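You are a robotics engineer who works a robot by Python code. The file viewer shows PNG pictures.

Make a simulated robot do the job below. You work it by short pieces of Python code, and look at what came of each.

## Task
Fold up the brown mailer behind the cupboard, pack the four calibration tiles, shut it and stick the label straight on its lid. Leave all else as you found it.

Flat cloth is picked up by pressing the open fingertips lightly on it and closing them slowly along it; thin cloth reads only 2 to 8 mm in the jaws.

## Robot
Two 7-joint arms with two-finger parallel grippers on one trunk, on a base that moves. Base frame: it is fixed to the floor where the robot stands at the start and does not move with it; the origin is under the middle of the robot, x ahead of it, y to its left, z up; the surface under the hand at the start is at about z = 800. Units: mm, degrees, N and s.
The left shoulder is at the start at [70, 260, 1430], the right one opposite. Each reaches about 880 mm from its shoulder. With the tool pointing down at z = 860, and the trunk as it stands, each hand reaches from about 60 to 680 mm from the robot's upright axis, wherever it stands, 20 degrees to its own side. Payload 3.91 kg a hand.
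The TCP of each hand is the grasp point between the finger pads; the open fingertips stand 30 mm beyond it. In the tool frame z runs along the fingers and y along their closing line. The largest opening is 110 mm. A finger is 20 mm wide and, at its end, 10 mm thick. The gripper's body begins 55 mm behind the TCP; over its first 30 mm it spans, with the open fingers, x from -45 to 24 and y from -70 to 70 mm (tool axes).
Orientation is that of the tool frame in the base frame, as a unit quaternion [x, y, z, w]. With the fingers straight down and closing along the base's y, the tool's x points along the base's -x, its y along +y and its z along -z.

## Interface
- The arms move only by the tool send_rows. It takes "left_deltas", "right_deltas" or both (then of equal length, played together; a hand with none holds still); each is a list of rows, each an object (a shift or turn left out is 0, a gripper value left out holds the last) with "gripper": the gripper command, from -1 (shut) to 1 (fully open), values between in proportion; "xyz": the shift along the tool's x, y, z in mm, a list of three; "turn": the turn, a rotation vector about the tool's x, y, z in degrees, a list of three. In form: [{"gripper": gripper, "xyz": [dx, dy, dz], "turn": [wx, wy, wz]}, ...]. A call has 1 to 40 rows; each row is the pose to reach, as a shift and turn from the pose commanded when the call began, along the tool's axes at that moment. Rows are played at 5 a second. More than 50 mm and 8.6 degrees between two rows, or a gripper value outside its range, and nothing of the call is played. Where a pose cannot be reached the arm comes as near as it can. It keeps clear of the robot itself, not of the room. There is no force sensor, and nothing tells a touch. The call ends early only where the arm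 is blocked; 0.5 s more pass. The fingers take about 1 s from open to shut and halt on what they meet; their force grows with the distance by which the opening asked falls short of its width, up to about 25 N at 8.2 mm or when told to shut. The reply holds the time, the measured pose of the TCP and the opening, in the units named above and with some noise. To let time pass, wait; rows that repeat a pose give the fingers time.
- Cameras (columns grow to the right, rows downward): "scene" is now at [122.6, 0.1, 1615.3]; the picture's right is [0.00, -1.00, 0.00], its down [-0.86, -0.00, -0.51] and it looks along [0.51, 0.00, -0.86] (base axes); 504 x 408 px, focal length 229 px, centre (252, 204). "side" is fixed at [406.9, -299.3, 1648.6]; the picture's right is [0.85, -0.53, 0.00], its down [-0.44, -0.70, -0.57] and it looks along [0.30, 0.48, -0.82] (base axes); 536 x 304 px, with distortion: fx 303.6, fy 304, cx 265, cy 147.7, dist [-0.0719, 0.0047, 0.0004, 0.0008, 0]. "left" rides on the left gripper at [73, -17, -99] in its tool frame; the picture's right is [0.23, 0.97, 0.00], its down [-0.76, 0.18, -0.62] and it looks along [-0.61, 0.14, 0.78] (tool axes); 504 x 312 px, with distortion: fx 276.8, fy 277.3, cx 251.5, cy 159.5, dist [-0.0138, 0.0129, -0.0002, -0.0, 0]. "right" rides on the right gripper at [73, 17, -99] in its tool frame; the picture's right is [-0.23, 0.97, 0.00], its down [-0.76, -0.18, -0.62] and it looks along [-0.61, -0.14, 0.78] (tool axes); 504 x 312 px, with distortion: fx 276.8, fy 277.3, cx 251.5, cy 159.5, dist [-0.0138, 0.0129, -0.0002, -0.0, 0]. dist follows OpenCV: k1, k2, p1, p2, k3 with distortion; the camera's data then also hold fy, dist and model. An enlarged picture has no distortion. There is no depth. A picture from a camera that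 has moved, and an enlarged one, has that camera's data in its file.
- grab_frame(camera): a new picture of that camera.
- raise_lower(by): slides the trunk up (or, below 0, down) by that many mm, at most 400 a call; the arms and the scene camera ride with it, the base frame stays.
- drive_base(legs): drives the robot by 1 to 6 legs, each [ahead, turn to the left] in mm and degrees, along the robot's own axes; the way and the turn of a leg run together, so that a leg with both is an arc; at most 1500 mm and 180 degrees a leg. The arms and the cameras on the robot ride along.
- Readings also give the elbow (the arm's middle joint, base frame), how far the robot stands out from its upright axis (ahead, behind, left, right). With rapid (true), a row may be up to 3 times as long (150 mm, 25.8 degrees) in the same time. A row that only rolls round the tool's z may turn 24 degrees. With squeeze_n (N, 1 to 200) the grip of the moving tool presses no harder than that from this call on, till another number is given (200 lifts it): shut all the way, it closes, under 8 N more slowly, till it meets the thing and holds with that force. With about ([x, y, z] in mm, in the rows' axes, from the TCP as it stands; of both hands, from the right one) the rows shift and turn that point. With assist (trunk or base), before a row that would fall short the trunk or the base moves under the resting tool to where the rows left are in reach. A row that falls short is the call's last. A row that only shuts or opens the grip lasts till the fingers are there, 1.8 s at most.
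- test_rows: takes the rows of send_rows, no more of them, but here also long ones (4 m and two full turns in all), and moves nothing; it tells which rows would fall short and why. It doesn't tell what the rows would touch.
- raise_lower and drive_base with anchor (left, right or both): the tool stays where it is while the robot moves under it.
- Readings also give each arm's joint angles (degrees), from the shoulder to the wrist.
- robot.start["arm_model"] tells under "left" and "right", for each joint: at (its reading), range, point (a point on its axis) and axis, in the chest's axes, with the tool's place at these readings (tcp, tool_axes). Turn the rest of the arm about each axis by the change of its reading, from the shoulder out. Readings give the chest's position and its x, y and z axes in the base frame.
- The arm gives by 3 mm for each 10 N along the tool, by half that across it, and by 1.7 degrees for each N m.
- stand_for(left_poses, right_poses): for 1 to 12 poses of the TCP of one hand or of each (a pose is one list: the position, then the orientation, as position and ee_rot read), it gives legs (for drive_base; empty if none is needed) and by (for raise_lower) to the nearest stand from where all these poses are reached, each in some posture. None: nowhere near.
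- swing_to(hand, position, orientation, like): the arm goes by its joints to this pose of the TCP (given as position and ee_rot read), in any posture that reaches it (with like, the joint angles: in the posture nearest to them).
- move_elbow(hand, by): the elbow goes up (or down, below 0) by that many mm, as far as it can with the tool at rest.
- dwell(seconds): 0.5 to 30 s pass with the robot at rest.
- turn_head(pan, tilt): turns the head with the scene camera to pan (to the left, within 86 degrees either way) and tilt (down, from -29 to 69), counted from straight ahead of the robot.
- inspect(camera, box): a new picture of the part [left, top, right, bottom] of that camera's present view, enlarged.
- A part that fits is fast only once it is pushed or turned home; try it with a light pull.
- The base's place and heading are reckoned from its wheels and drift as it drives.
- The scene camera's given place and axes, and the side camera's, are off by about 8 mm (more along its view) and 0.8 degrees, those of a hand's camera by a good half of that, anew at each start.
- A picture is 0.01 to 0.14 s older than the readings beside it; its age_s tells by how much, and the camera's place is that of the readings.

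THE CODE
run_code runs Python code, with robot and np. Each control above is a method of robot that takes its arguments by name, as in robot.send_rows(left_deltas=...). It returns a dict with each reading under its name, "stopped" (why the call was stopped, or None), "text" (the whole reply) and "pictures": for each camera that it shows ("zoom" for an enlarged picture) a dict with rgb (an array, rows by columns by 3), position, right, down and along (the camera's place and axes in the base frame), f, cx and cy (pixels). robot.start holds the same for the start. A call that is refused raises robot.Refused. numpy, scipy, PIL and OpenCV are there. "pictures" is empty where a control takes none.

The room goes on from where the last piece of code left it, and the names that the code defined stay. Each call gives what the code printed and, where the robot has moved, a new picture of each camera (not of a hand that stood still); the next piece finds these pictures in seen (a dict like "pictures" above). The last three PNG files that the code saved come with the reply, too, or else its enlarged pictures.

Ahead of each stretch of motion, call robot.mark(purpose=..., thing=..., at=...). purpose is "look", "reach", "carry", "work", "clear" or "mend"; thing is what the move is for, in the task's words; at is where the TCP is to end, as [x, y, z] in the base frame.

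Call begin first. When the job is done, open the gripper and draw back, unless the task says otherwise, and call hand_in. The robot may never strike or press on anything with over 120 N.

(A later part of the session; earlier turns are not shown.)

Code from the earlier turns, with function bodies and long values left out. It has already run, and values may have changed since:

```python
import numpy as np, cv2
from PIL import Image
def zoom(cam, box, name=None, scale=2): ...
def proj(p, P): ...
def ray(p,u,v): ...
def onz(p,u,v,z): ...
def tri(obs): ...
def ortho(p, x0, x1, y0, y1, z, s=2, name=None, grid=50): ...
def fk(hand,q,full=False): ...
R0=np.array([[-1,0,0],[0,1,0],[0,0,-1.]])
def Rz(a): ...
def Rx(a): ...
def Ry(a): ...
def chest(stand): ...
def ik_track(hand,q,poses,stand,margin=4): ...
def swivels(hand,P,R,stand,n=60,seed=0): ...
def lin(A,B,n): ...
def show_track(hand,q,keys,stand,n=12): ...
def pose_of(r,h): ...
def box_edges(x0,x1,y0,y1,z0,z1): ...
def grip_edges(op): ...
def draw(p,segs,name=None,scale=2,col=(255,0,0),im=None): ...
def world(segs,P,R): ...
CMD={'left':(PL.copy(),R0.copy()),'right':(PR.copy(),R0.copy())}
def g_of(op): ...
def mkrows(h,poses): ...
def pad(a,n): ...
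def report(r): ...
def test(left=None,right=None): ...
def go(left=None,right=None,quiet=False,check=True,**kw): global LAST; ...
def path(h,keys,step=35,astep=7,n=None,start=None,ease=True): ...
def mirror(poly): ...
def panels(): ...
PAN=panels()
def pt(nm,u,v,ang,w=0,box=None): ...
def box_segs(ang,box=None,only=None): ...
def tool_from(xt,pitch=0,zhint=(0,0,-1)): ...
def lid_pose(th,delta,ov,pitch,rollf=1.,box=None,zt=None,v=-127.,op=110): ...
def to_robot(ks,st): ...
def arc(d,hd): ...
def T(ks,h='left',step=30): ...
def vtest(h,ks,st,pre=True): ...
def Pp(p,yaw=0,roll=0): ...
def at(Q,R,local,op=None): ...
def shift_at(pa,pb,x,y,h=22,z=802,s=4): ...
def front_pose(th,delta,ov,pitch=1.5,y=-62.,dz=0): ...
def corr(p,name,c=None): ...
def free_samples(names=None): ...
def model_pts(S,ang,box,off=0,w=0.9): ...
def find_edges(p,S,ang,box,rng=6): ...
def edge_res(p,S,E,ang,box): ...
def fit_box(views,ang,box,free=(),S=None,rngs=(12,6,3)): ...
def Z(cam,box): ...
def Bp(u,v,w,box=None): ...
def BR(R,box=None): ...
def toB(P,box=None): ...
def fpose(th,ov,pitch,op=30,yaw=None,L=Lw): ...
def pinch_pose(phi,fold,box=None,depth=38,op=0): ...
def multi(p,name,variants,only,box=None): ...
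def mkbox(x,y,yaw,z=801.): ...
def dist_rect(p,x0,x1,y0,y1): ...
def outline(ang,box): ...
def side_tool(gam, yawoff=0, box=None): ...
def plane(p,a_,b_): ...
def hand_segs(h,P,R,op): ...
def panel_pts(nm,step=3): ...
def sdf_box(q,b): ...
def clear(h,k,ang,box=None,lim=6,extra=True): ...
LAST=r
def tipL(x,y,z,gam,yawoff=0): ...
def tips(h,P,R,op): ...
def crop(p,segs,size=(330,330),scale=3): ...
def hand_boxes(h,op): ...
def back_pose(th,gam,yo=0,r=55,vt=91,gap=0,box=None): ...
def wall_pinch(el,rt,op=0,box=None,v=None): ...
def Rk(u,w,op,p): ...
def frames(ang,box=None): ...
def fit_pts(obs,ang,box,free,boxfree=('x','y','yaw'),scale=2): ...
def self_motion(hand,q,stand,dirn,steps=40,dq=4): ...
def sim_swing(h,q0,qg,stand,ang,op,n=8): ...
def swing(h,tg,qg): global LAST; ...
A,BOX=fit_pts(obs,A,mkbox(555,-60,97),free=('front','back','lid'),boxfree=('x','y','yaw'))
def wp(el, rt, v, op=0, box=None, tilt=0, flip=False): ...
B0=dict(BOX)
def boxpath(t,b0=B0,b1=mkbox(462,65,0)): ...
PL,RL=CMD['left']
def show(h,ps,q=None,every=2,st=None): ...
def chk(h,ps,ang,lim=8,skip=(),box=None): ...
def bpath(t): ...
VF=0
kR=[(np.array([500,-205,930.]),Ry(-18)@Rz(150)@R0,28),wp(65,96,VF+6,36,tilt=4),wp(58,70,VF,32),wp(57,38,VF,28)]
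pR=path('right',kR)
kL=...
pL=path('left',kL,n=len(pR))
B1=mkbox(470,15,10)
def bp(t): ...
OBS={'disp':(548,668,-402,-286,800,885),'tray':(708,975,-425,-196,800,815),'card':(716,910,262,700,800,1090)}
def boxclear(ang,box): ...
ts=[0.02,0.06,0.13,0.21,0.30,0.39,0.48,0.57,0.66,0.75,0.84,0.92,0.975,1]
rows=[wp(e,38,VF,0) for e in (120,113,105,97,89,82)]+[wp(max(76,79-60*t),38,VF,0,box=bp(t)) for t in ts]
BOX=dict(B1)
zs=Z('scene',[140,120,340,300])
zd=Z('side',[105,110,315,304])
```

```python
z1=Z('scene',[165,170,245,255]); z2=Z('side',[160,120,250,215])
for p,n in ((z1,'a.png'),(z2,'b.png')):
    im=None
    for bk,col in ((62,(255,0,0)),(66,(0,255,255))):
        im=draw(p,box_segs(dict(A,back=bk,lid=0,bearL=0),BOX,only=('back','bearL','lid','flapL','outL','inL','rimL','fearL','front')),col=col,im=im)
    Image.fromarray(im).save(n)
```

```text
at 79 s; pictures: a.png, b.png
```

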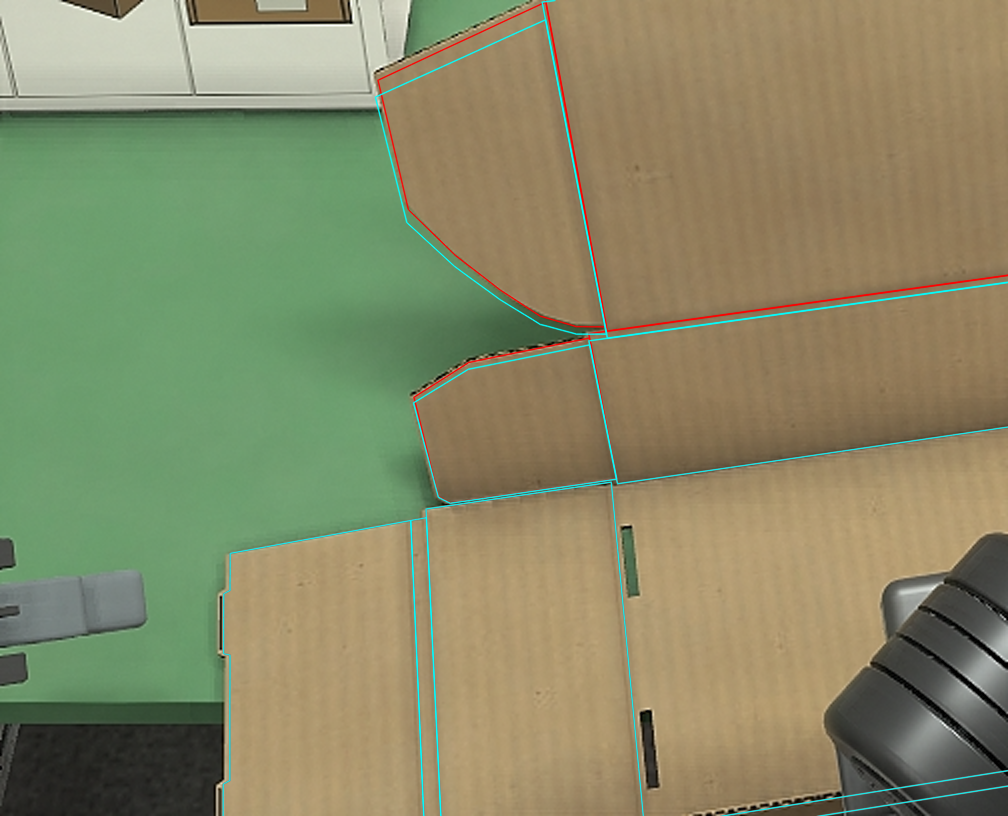

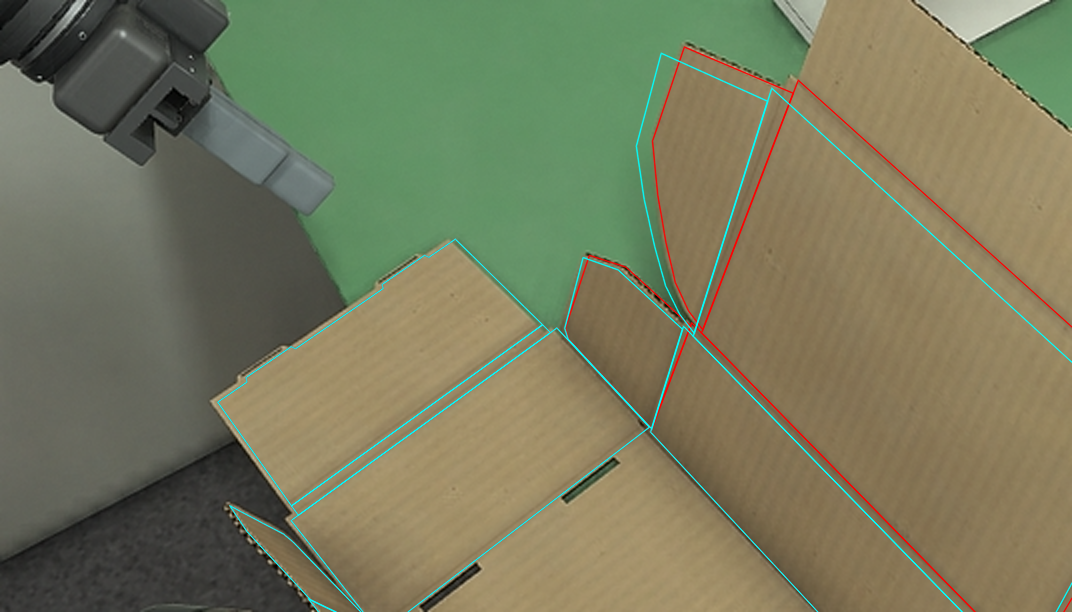

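```python
from matplotlib.path import Path as MPath
from scipy.optimize import brentq
DP={}
def dpts(nm,sp=1.5):
    if nm not in DP:
        poly=np.array(PAN[nm][3],float); lo=poly.min(0); hi=poly.max(0)
        g=np.stack(np.meshgrid(np.arange(lo[0],hi[0],sp),np.arange(lo[1],hi[1],sp)),-1).reshape(-1,2)
        g=g[MPath(poly).contains_points(g)]
        e=np.vstack([np.linspace(poly[i],poly[(i+1)%len(poly)],int(np.linalg.norm(poly[i]-poly[(i+1)%len(poly)])/0.7)+2) for i in range(len(poly))])
        q=np.vstack([g,e]); DP[nm]=np.c_[q,np.zeros(len(q))]
    return DP[nm]
def gap(h,k,nms,ang,parts=('tipp','tipm','fingp','fingm'),box=None,where=False):
    P,R,op=k; F=frames(ang,box); HB=hand_boxes(h,op); best=(1e9,None,None)
    for nm in nms:
        q=(dpts(nm)@F[nm][0].T+F[nm][1]-P)@R
        for bn in parts:
            d=sdf_box(q,HB[bn]); i=d.argmin()
            if d[i]<best[0]: best=(d[i],nm,dpts(nm)[i][:2],bn,q[i])
    return (best[0]-0.95,)+best[1:] if where else best[0]-0.95
def touch(h,nm,u,v,ang,R,op=0,loc=(0,0,25),g=0,side=-1,box=None,parts=('tipp','tipm','fingp','fingm'),nms=None):
    # tool point loc lies over the panel point (u,v), on the panel's outer (-1) or inner (+1) side, fingers g from it
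    Rf,tf=frames(ang,box)[nm]; Q=tf+Rf@[u,v,0]; n=side*Rf[:,2]
    f=lambda d: gap(h,at(Q+n*d,R,loc,op),nms or [nm],ang,parts,box)-g
    d=70
    while f(d)>0 and d>-20: d-=max(0.8*f(d),0.5)
    d=brentq(f,d,d+3,xtol=0.05) if f(d+3)>0>f(d) else d
    return at(Q+n*d,R,loc,op)
A.update(back=62,lid=0,bearL=0,front=76)
def ear_pose(h,which,f,wall,R,r=24,s=54,g=0,box=None):
    sg=1 if h=='left' else -1; nm=which[0]+'ear'+('L' if sg>0 else 'R'); a=dict(A); a[nm]=f; a[which]=wall
    return touch(h,nm,(76.5+r)*(1 if which=='back' else -1),sg*(116.8+s),a,R,g=g,box=box),a,nm
Rb=BR(Pp(0,0,-38))
for f in (0,20,45,70,90,110,130):
    k,a,nm=ear_pose('left','back',f,62+6*f/130,Rb)
    w=gap('left',k,[nm],a,where=True)
    print(f,toB(k[0]).round(0),'contact r,s',(w[2]-[76.5,116.8]).round(0),w[3],w[4].round(0),[c for c in clear('left',k,a,lim=12) if nm not in c or not c.startswith(('tip','fing'))])
Rf_=BR(Pp(18,0,-38))
for f in (-5,20,45,70,90,110,130):
    k,a,nm=ear_pose('left','front',f,76,Rf_,r=30)
    w=gap('left',k,[nm],a,where=True)
    print(f,toB(k[0]).round(0),'contact r,s',(w[2]*[-1,1]-[76.5,116.8]).round(0),w[3],w[4].round(0),[c for c in clear('left',k,dict(a,bearL=68),lim=12) if nm not in c or not c.startswith(('tip','fing'))])
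zz=Z('scene',[150,110,350,290])
_=fit_pts([(zz,'lid',298,109.5,368,490),(zz,'flapL',269,174.3,432,625),(zz,'flapR',269,-174.3,374,201),(zz,'bearL',132,189,488,668)],dict(A),B0,free=('back','lid'),boxfree=())
```

```text
Traceback (most recent call last):
  File "code80", line 1, in <module>
    from matplotlib.path import Path as MPath
ModuleNotFoundError: No module named 'matplotlib'
at 79 s; pictures: none, as the robot has not moved
```

```python
from scipy.optimize import brentq
DP={}
def dpts(nm,sp=1.5):
    if nm not in DP:
        poly=np.array(PAN[nm][3],float); lo=poly.min(0); hi=poly.max(0)
        g=np.stack(np.meshgrid(np.arange(lo[0],hi[0],sp),np.arange(lo[1],hi[1],sp)),-1).reshape(-1,2)
        p32=poly.astype(np.float32); g=g[[cv2.pointPolygonTest(p32,(float(a),float(b)),False)>0 for a,b in g]]
        e=np.vstack([np.linspace(poly[i],poly[(i+1)%len(poly)],int(np.linalg.norm(poly[i]-poly[(i+1)%len(poly)])/0.7)+2) for i in range(len(poly))])
        q=np.vstack([g,e]); DP[nm]=np.c_[q,np.zeros(len(q))]
    return DP[nm]
def gap(h,k,nms,ang,parts=('tipp','tipm','fingp','fingm'),box=None,where=False):
    P,R,op=k; F=frames(ang,box); HB=hand_boxes(h,op); best=(1e9,None,None)
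    for nm in nms:
        q=(dpts(nm)@F[nm][0].T+F[nm][1]-P)@R
        for bn in parts:
            d=sdf_box(q,HB[bn]); i=d.argmin()
            if d[i]<best[0]: best=(d[i],nm,dpts(nm)[i][:2],bn,q[i])
    return (best[0]-0.95,)+best[1:] if where else best[0]-0.95
def touch(h,nm,u,v,ang,R,op=0,loc=(0,0,25),g=0,side=-1,box=None,parts=('tipp','tipm','fingp','fingm'),nms=None):
    # tool point loc lies over the panel point (u,v), on the panel's outer (-1) or inner (+1) side, fingers g from it
    Rf,tf=frames(ang,box)[nm]; Q=tf+Rf@[u,v,0]; n=side*Rf[:,2]
    f=lambda d: gap(h,at(Q+n*d,R,loc,op),nms or [nm],ang,parts,box)-g
    d=70
    for i in range(200):
        e=f(d)
        if e<0.05 or d<-20: break
        d-=e
    return at(Q+n*d,R,loc,op)
A.update(back=62,lid=0,bearL=0,front=76)
def ear_pose(h,which,f,wall,R,r=24,s=54,g=0,box=None):
    sg=1 if h=='left' else -1; nm=which[0]+'ear'+('L' if sg>0 else 'R'); a=dict(A); a[nm]=f; a[which]=wall
    return touch(h,nm,(76.5+r)*(1 if which=='back' else -1),sg*(116.8+s),a,R,g=g,box=box),a,nm
Rb=BR(Pp(0,0,-38))
for f in (0,20,45,70,90,110,130):
    k,a,nm=ear_pose('left','back',f,62+6*f/130,Rb)
    w=gap('left',k,[nm],a,where=True)
    print(f,toB(k[0]).round(0),'contact r,s',(w[2]-[76.5,116.8]).round(0),w[3],w[4].round(0),[c for c in clear('left',k,a,lim=12) if nm not in c or not c.startswith(('tip','fing'))])
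Rf_=BR(Pp(18,0,-38))
for f in (-5,20,45,70,90,110,130):
    k,a,nm=ear_pose('left','front',f,76,Rf_,r=30)
    w=gap('left',k,[nm],a,where=True)
    print(f,toB(k[0]).round(0),'contact r,s',(w[2]*[-1,1]-[76.5,116.8]).round(0),w[3],w[4].round(0),[c for c in clear('left',k,dict(a,bearL=68),lim=12) if nm not in c or not c.startswith(('tip','fing'))])
zz=Z('scene',[150,110,350,290])
_=fit_pts([(zz,'lid',298,109.5,368,490),(zz,'flapL',269,174.3,432,625),(zz,'flapR',269,-174.3,374,201),(zz,'bearL',132,189,488,668)],dict(A),B0,free=('back','lid'),boxfree=())
```

```text
0 [115. 186.  26.] contact r,s [57. 70.] fingm [ 12. -14. -19.] ['house/flapL 12', 'tipp/table -2', 'tipm/table 4']
20 [ 90. 191.  40.] contact r,s [51. 72.] fingm [ 12. -15. -10.] ['tipp/outL 9', 'tipp/table 11']
45 [ 63. 181.  53.] contact r,s [22. 54.] tipm [ 11. -11.  29.] []
70 [ 45. 164.  61.] contact r,s [22. 60.] tipm [ 10. -11.  30.] []
90 [ 37. 144.  63.] contact r,s [26. 54.] tipm [ -1. -11.  31.] []
110 [ 35. 127.  63.] contact r,s [30. 50.] tipm [-10. -10.  31.] []
130 [ 38. 109.  61.] contact r,s [30. 54.] tipm [-11. -10.  31.] []
-5 [-107.  185.   44.] contact r,s [45. 72.] fingp [-12.   7.   2.] []
20 [-84. 188.  49.] contact r,s [32. 48.] tipm [-11.  -9.  30.] []
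45 [-63. 181.  54.] contact r,s [34. 54.] tipm [-11. -10.  29.] []
70 [-45. 164.  59.] contact r,s [34. 60.] tipm [-11. -11.  30.] []
90 [-37. 144.  61.] contact r,s [32. 51.] tipm [  3. -11.  31.] []
110 [-36. 127.  61.] contact r,s [32. 48.] tipm [ 10. -11.  30.] []
130 [-40. 109.  60.] contact r,s [32. 53.] tipm [ 11. -10.  30.] []
{'back': np.float64(60.6), 'lid': np.float64(6.1)} res [11. 33.  3.  7.]
at 79 s; pictures: 427_zoom.png
```

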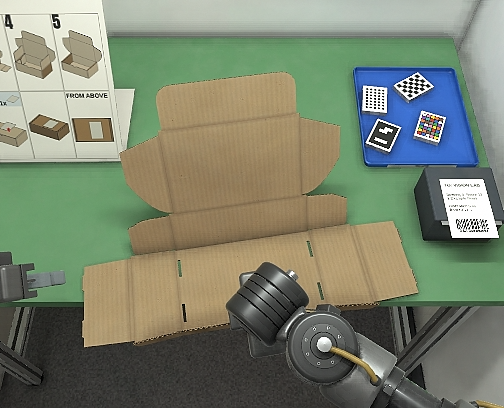

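```python
_=fit_pts([(zz,'lid',298,109.5,368,490),(zz,'flapL',269,174.3,388,603),(zz,'flapL',215,174.3,432,625),(zz,'flapR',269,-174.3,374,201)],dict(A),B0,free=('back','lid'),boxfree=())
def back_ear_keys(h,w0,fs=(0,18,36,54,72,90,106,120,130),dw=7):
    sg=1 if h=='left' else -1; ks=[]; As=[]
    for f in fs:
        R=BR(Pp(0,0,-sg*np.interp(f,[0,70],[43,38])))
        k,a,nm=ear_pose(h,'back',f,w0+dw*np.interp(f,[0,40,130],[0,0.4,1]),R,r=np.interp(f,[0,20,70],[40,32,23]),s=np.interp(f,[0,70],[55,54])); ks.append(k); As.append(a)
    return ks,As
ks,As=back_ear_keys('left',62)
R_=ks[0][1]
pre=[(ks[0][0]+Rz(BOX['yaw'])@[-5,48,12],R_,0),(ks[0][0]+Rz(BOX['yaw'])@[14,10,0],R_,0)]
p1=path('left',pre,step=32)
chk('left',p1,A,lim=10); chk('left',ks,As,lim=8,skip=('tipm/bearL','tipp/bearL','fingm/bearL','fingp/bearL'))
print(len(p1),test(left=p1+ks)); show('left',p1+ks,every=4)
```

```text
{'back': np.float64(59.8), 'lid': np.float64(6.0)} res [12.  7.  3.  4.]
7 every row is in reach
   4 [518. 283. 863.] [ 32.  36. -45.  57. -57.   5.  90.] elb [ 258.  462. 1169.] err 0
   8 [552. 221. 843.] [ 43.  21. -48.  28. -61.   9.  81.] elb [ 331.  371. 1177.] err 0
   12 [484. 182. 861.] [ 26.  28. -38.  69. -61. -14. 100.] elb [ 242.  419. 1131.] err 0
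   16 [488. 128. 860.] [ 27.  23. -40.  69. -59. -18. 102.] elb [ 252.  386. 1121.] err 0
at 79 s; pictures: scene, side
```

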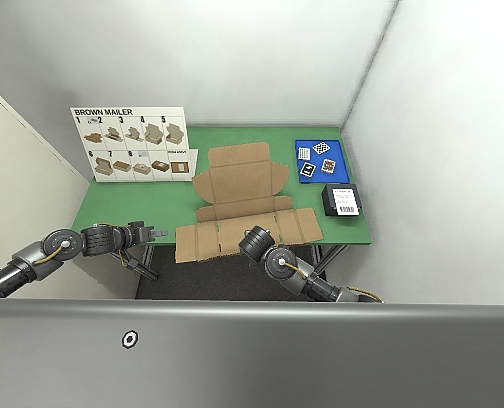

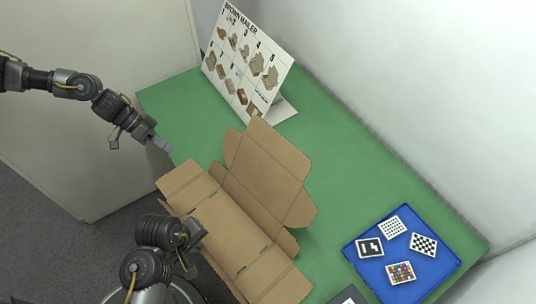

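```python
robot.mark(purpose='work',thing='back-left ear of the mailer',at=ks[-1][0].round(0).tolist())
r=go(left=p1+ks)
A.update(As[-1])
def look(zs_box=[160,150,300,285],zd_box=[150,110,310,290],only=None,hands=()):
    global zs,zd
    zs=Z('scene',zs_box); zd=Z('side',zd_box)
    for p,n in ((zs,'a.png'),(zd,'b.png')):
        im=draw(p,box_segs(A,BOX,only=only))
        for h in hands: im=draw(p,hand_segs(h,*pose_of(LAST,h),LAST[h+'_opening']),col=(0,255,255),im=im)
        Image.fromarray(im).save(n)
look()
```

```text
left at [488.2 128.4 862.8] off cmd [ 0.2 -0.1  2.4] rot off [-0.4 -0.4 -0.3] open 0.0 q [ 28.  25. -46.  70. -56. -15. 105.] elbow [ 255.  397. 1128.]
right at [378.7  -1.8 869.1] off cmd [ 0.2 -0.7  2.1] rot off [-0.1 -0.1 -0.4] open 2.6 q [  9.   4. -56.  92.   7. -85. -50.] elbow [ 148. -259. 1057.]
t 82.4 stopped None chest [0.8, 0.0, 1428.9]
at 82 s; pictures: scene, left, side, a.png, b.png
```

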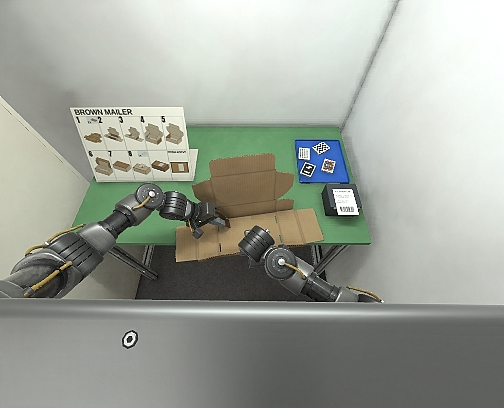

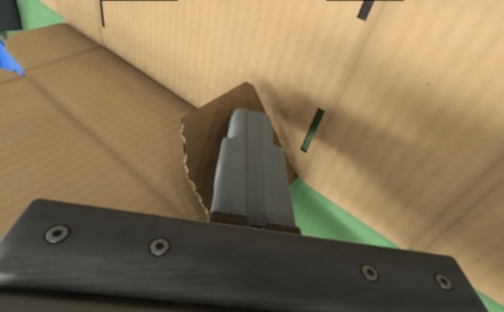

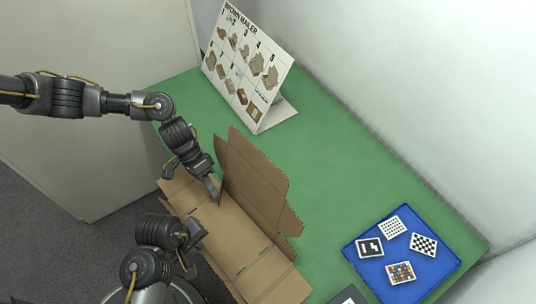

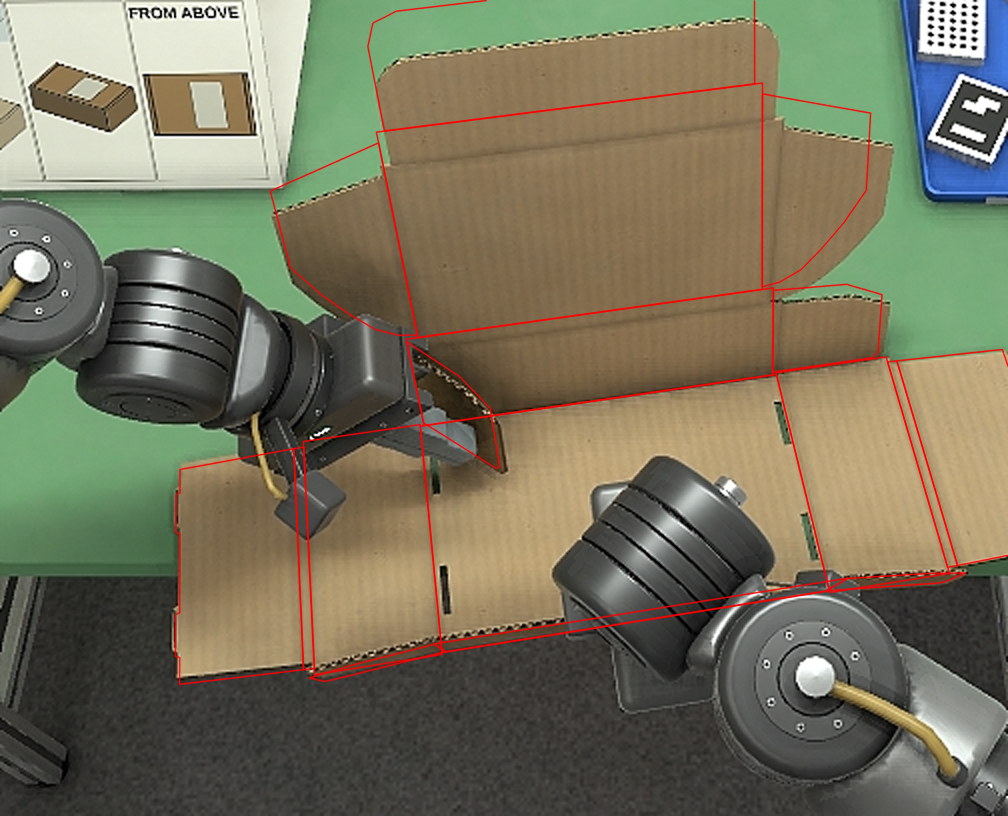

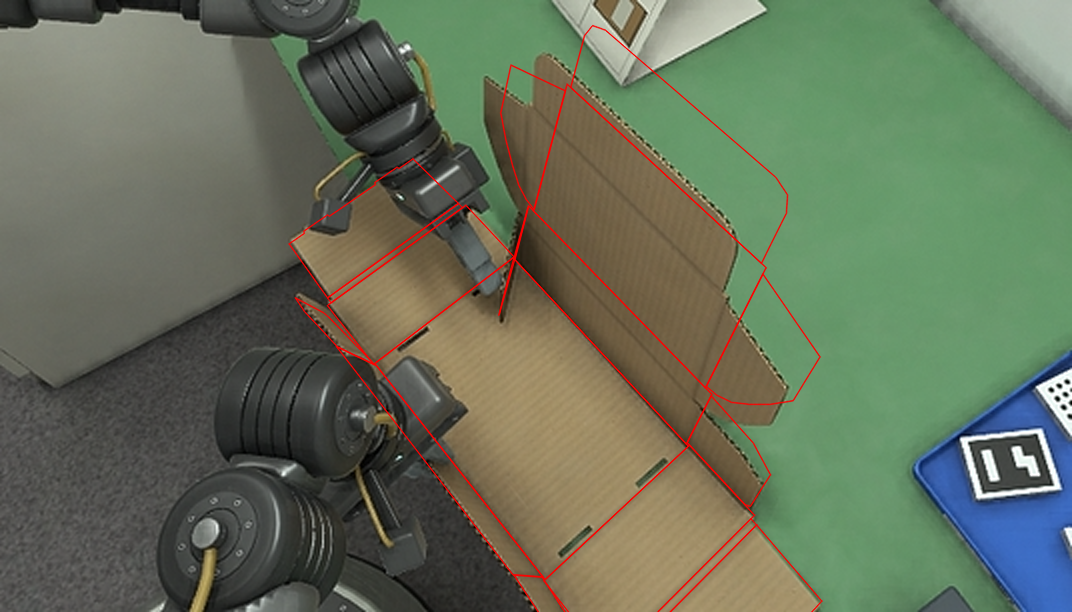

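```python
Rb=BR(Pp(0,0,-38))
ret=[ear_pose('left','back',f,w,Rb,r=r_,s=54,g=g)[0] for f,w,r_,g in ((118,73,26,0),(100,73,26,1),(80,72,26,2))]
def front_ear_keys(h,w,fs=(-5,15,35,55,75,93,108,121,131),r=30):
    sg=1 if h=='left' else -1; ks=[]; As=[]
    for f in fs:
        R=BR(Pp(18,0,-sg*38))
        k,a,nm=ear_pose(h,'front',f,w,R,r=np.interp(f,[0,50],[r+6,r]),s=54); ks.append(k); As.append(a)
    return ks,As
A.update(bearL=68,back=70)
kf,Af=front_ear_keys('left',76)
RB=Rz(BOX['yaw'])
mid=[(Bp(10,200,64),BR(Pp(6,0,-38)),0),(Bp(-80,232,58),BR(Pp(16,0,-38)),0),(kf[0][0]+RB@[-16,10,2],kf[0][1],0)]
pm=path('left',mid,start=ret[-1],step=36,ease=False)
chk('left',pm,A,lim=10); chk('left',kf,Af,lim=8,skip=('tipm/fearL','tipp/fearL','fingm/fearL','fingp/fearL'))
def handgap(kl,kr):
    HL=hand_boxes('left',kl[2]); HR=hand_boxes('right',kr[2]); best=(1e9,)
    for a,b in HL.items():
        V=np.array([p+(q-p)*t for p,q in box_edges(*b) for t in np.linspace(0,1,6)])@kl[1].T+kl[0]; V=(V-kr[0])@kr[1]
        for c,d in HR.items():
            e=sdf_box(V,d).min()
            if e<best[0]: best=(round(float(e)),a,c)
    return best
print([handgap(k,CMD['right']+(2,)) for k in kf[::2]])
rows=ret+pm+kf; print(len(rows),test(left=rows))
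```

```text
l 5 [334. 220. 857.] ['tipm/fearL 9']
[(130, 'house', 'sidebox'), (130, 'house', 'sidebox'), (105, 'house', 'sidebox'), (75, 'house', 'sidebox'), (55, 'house', 'sidebox')]
18 every row is in reach
at 82 s; pictures: scene, side
```

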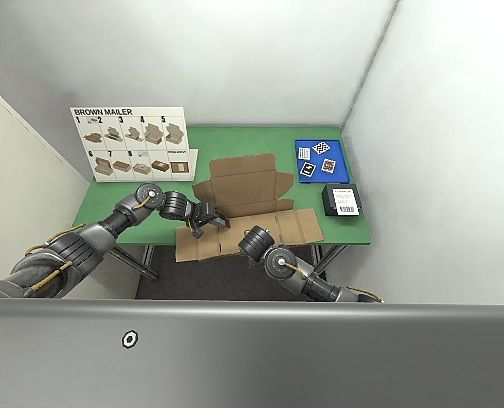

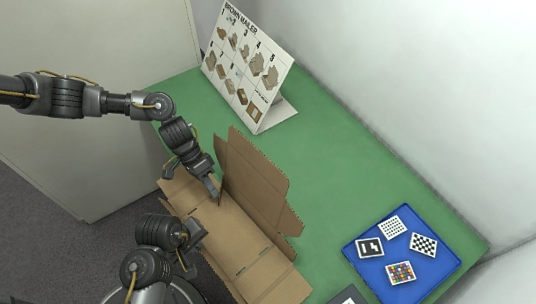

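```python
robot.mark(purpose='work',thing='front-left ear of the mailer',at=kf[-1][0].round(0).tolist())
r=go(left=rows)
A.update(fearL=131)
look()
```

```text
left at [409.8 116.6 863.5] off cmd [-1.6  1.7  2.3] rot off [ 0.2 -0.2  0. ] open 0.0 q [  8.  29. -42.  95. -34. -29.  88.] elbow [ 139.  421. 1096.]
right at [379.2  -4.7 867.9] off cmd [ 0.7 -3.6  0.9] rot off [-0.3 -0.4 -2.2] open 15.4 q [ 10.   4. -57.  92.   8. -85. -49.] elbow [ 152. -261. 1058.]
t 86.4 stopped None chest [0.3, 0.1, 1428.9]
at 87 s; pictures: scene, right, left, side, a.png, b.png
```

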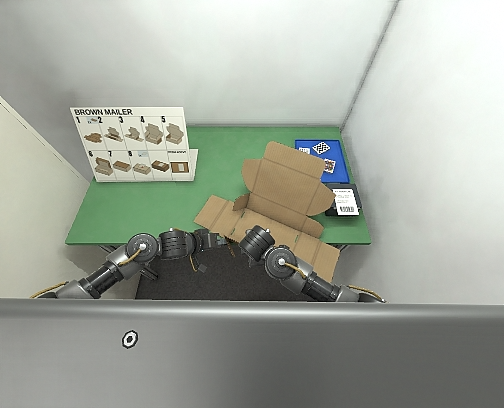

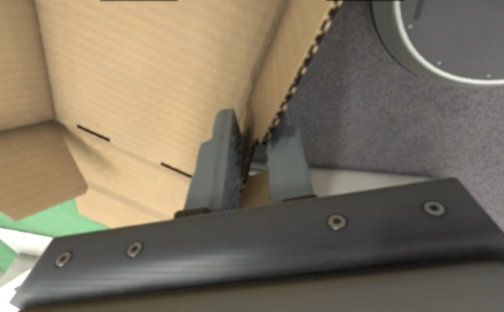

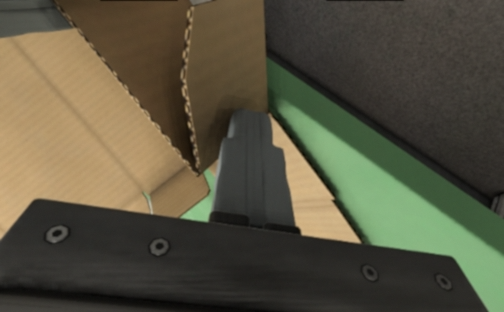

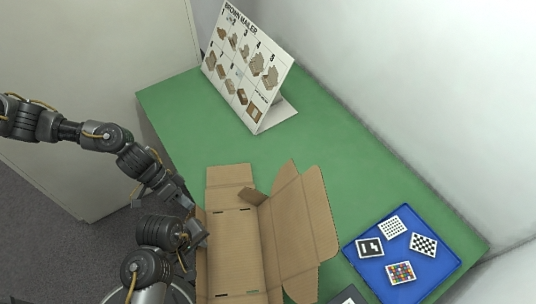

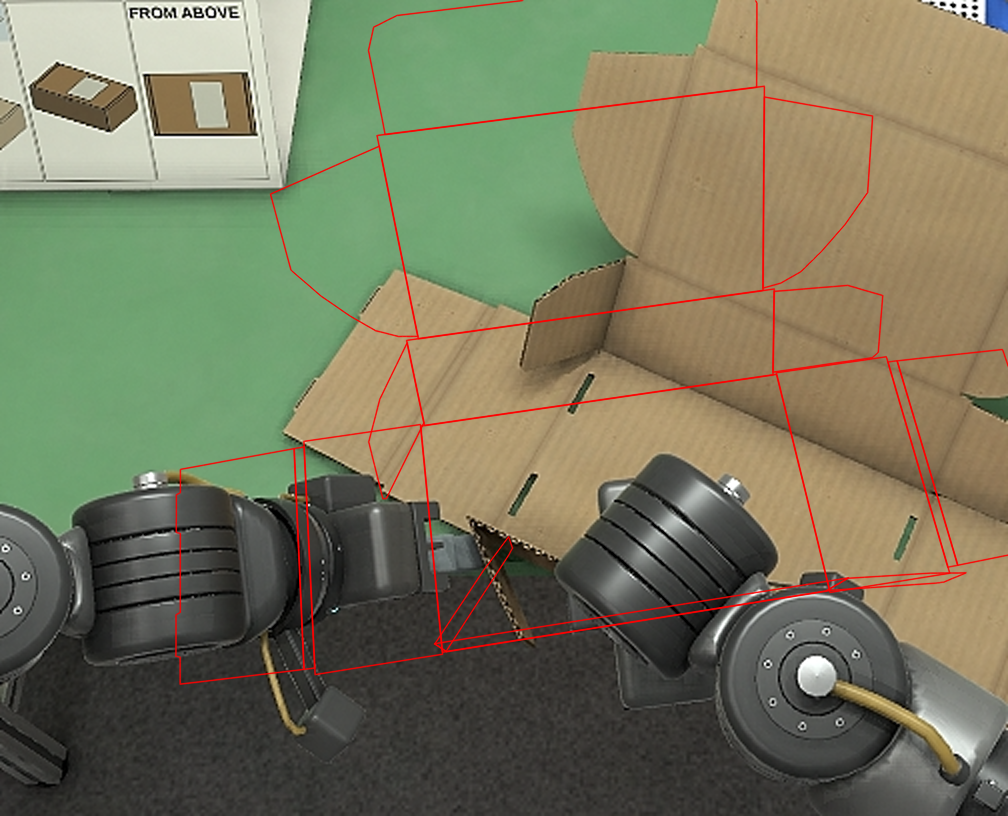

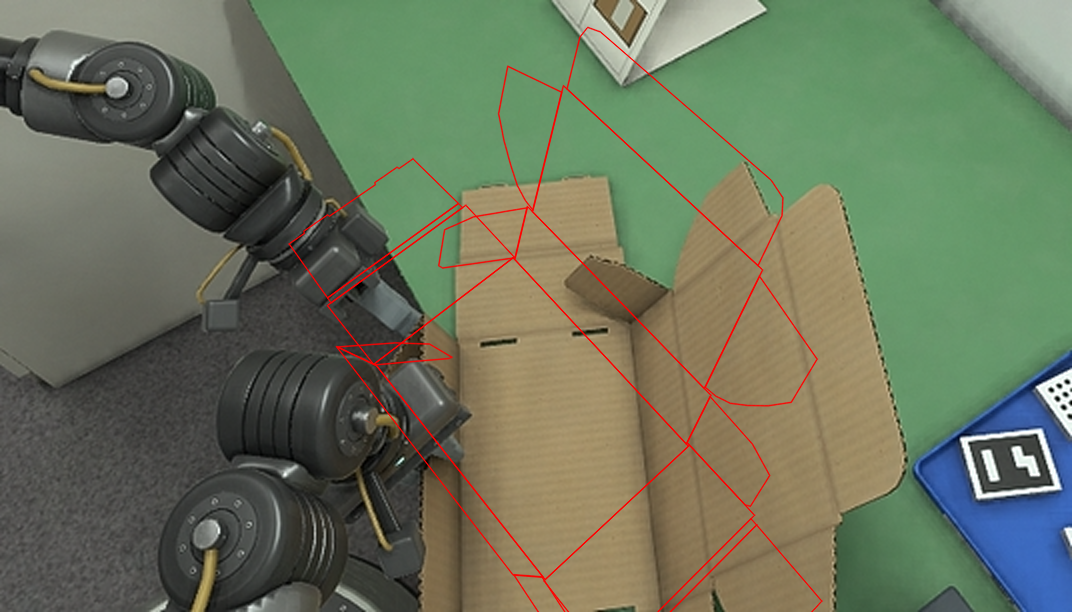

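```python
zs=Z('scene',[185,130,355,300]); zd=Z('side',[160,140,350,304])
bx=mkbox(445,-52,-26); a=dict(A,fearL=-130,back=66,bearL=66)
draw(zs,box_segs(a,bx),'a.png'); draw(zd,box_segs(a,bx),'b.png')
d=[]
for i in range(len(rows)-1):
    for t in np.linspace(0,1,5)[:-1]:
        k=(rows[i][0]*(1-t)+rows[i+1][0]*t,rows[i][1],0)
        if 5<=i<=9: d.append((i+1+t,round(gap('left',k,['fearL'],dict(A,fearL=-5)),1)))
print(d)
```

```text
[(np.float64(6.0), np.float64(46.9)), (np.float64(6.25), np.float64(39.1)), (np.float64(6.5), np.float64(31.7)), (np.float64(6.75), np.float64(25.1)), (np.float64(7.0), np.float64(20.8)), (np.float64(7.25), np.float64(15.5)), (np.float64(7.5), np.float64(11.9)), (np.float64(7.75), np.float64(10.5)), (np.float64(8.0), np.float64(9.2)), (np.float64(8.25), np.float64(1.6)), (np.float64(8.5), np.float64(2.4)), (np.float64(8.75), np.float64(8.6)), (np.float64(9.0), np.float64(14.7)), (np.float64(9.25), np.float64(11.2)), (np.float64(9.5), np.float64(7.6)), (np.float64(9.75), np.float64(3.9)), (np.float64(10.0), np.float64(0.0)), (np.float64(10.25), np.float64(-3.8)), (np.float64(10.5), np.float64(-5.9)), (np.float64(10.75), np.float64(-5.9))]
at 87 s; pictures: a.png, b.png
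```

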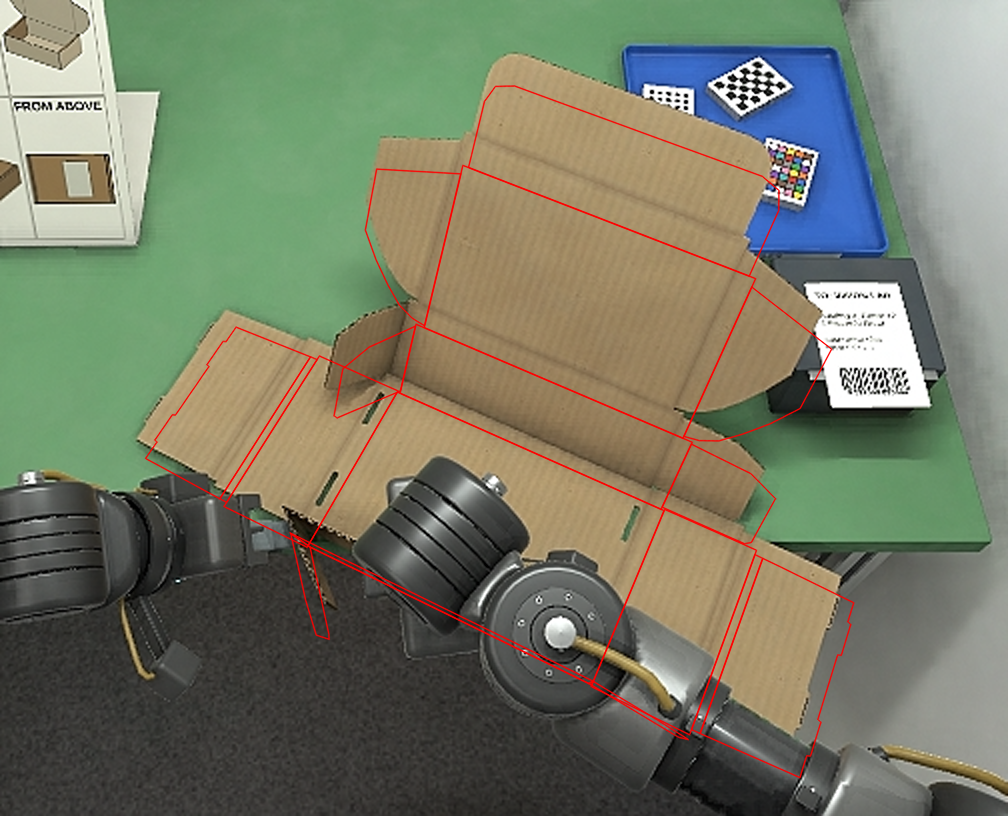

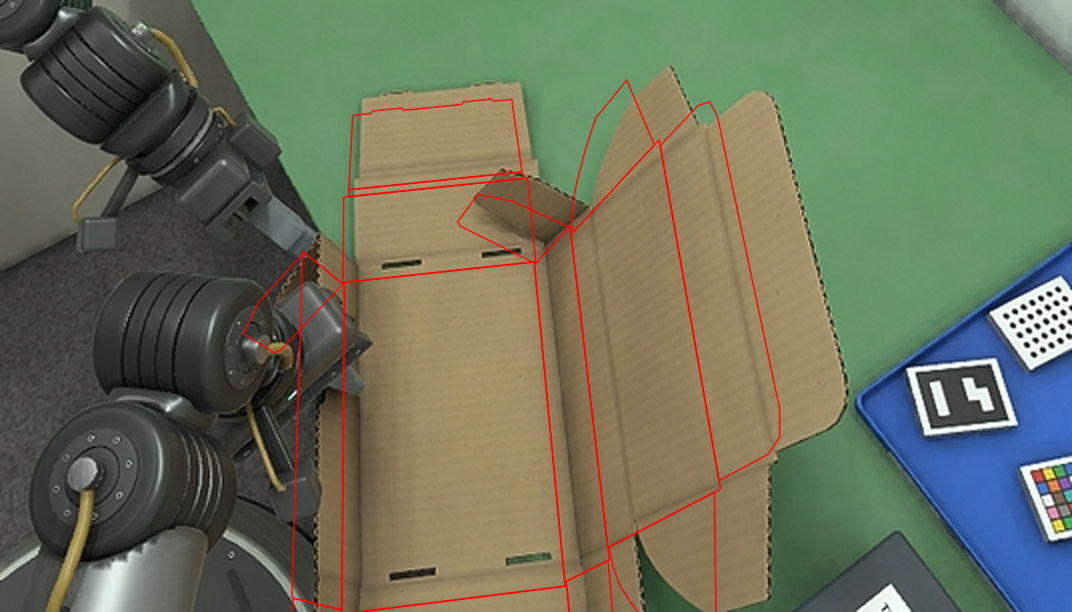

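```python
obs=[(zs,'inL',70.5,274.5,228,311),(zs,'inL',-70.5,274.5,138,440),(zs,'base',76.5,119.3,390,378),(zs,'inR',70.5,-274.5,839,577),(zs,'lid',298,109.5,472,133),(zs,'lid',298,-109.5,750,237),(zs,'flapL',269,174.3,380,138),(zs,'flapR',269,-174.3,819,309),(zs,'bearL',132,189,336,335),(zs,'bearL',83,189,325,388),(zs,'front',-151,116.8,286,508),
(zd,'inL',70.5,274.5,522,84),(zd,'inL',-70.5,274.5,362,99),(zd,'base',76.5,119.3,544,243),(zd,'flapL',269,174.3,671,67),(zd,'bearL',132,189,502,170),(zd,'bearL',83,189,475,198)]
a,bx=fit_pts(obs,a,bx,free=('back','lid','bearL','front'),boxfree=('x','y','z','yaw','pitch','roll'))
draw(zs,box_segs(a,bx),'a.png'); draw(zd,box_segs(a,bx),'b.png')
PR,RR=pose_of(LAST,'right'); F=frames(a,bx); print('R tip in front wall frame',F['front'][0].T@(PR+RR[:,2]*30-F['front'][1]))
PL,RL=pose_of(LAST,'left'); print('L tip in box',toB(PL+RL[:,2]*30,bx))
```

```text
{'x': np.float64(461.9), 'y': np.float64(-45.8), 'z': np.float64(802.7), 'yaw': np.float64(-25.3), 'pitch': np.float64(0.7), 'roll': np.float64(0.4), 'back': np.float64(60.6), 'lid': np.float64(-4.0), 'bearL': np.float64(63.3), 'front': np.float64(77.5)} res [1. 0. 4. 2. 3. 2. 2. 2. 2. 0. 1. 2. 0. 2. 1. 0. 1.]
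R tip in front wall frame [-112.90288511    5.9678175    -2.15033998]
L tip in box [-99.95429986 113.76849193  38.26945168]
at 87 s; pictures: a.png, b.png
```

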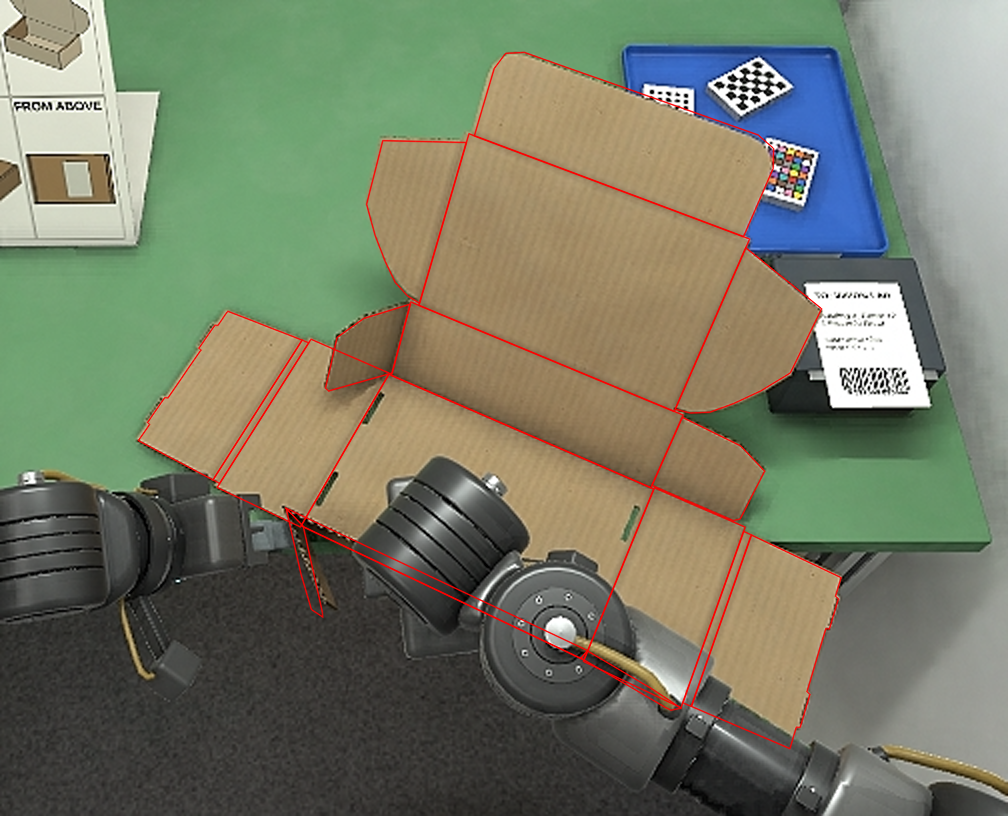

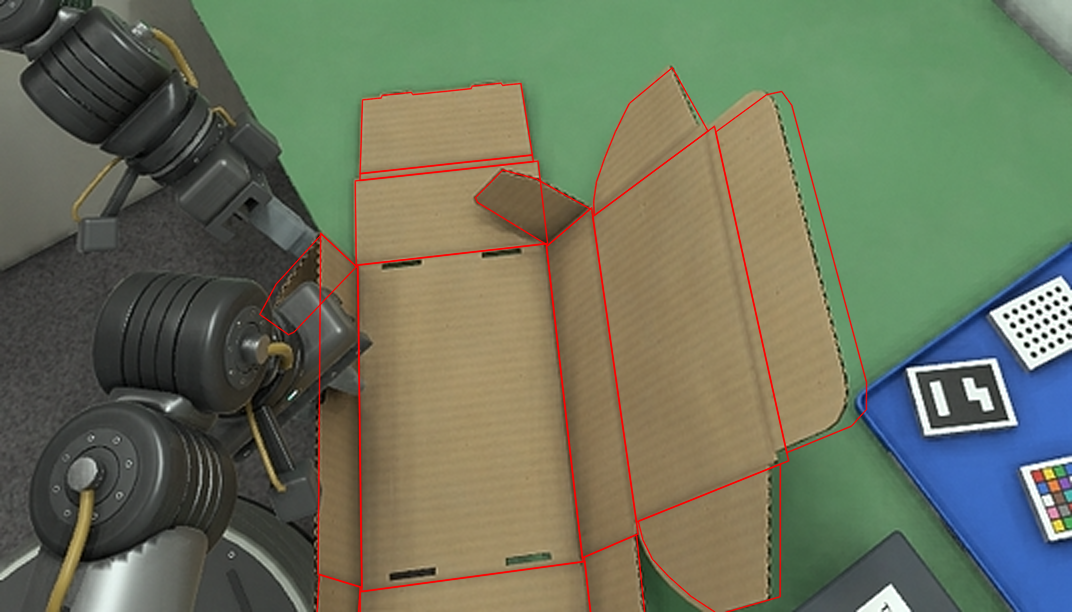

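```python
piv=CMD['right'][0].copy(); P0,R0L=CMD['left']
def about(P,a,dr,dz): 
    d=P-piv; d[2]=0; e=d/np.linalg.norm(d); return np.array([*(piv+Rz(a)@(d+e*dr))[:2],P[2]+dz])
rows=[(about(P0,a_,dr,dz),R0L,0) for a_,dr,dz in ((3,2,1),(9,5,2),(16,9,4),(23,14,8),(29,22,18),(33,30,36))]
rows+=[(about(P0,36,34,56),BR(Pp(20,0,-31),B1),0),(about(P0,38,32,66),BR(Pp(22,0,-25),B1),0)]
print([toB(k[0],B1).round(0) for k in rows]); print([handgap(k,CMD['right']+(2,))[0] for k in rows])
robot.mark(purpose='mend',thing='front-left ear of the mailer',at=rows[-1][0].round(0).tolist())
r=go(left=rows)
A.update(back=60.6,lid=-4,bearL=63,fearL=-70,front=77)
look()
```

```text
[array([-45., 113.,  61.]), array([-57., 120.,  62.]), array([-71., 128.,  64.]), array([-86., 134.,  68.]), array([-101.,  142.,   78.]), array([-112.,  149.,   96.]), array([-120.,  152.,  116.]), array([-125.,  149.,  126.])]
[59, 65, 72, 79, 87, 94, 88, 77]
left at [321.9 141.9 927.3] off cmd [1.  1.6 0.1] rot off [-0.1 -0.1 -0.2] open 0.0 q [ -4.  35. -43. 123. -27. -58.  88.] elbow [  72.  461. 1109.]
right at [376.8  -1.2 869.1] off cmd [-1.7 -0.1  2.1] rot off [-0.1 -0.2  0.2] open 2.6 q [  9.   4. -56.  92.   6. -84. -51.] elbow [ 148. -258. 1060.]
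t 88.7 stopped None chest [0.6, 0.5, 1428.9]
at 89 s; pictures: scene, right, left, side, a.png, b.png
```

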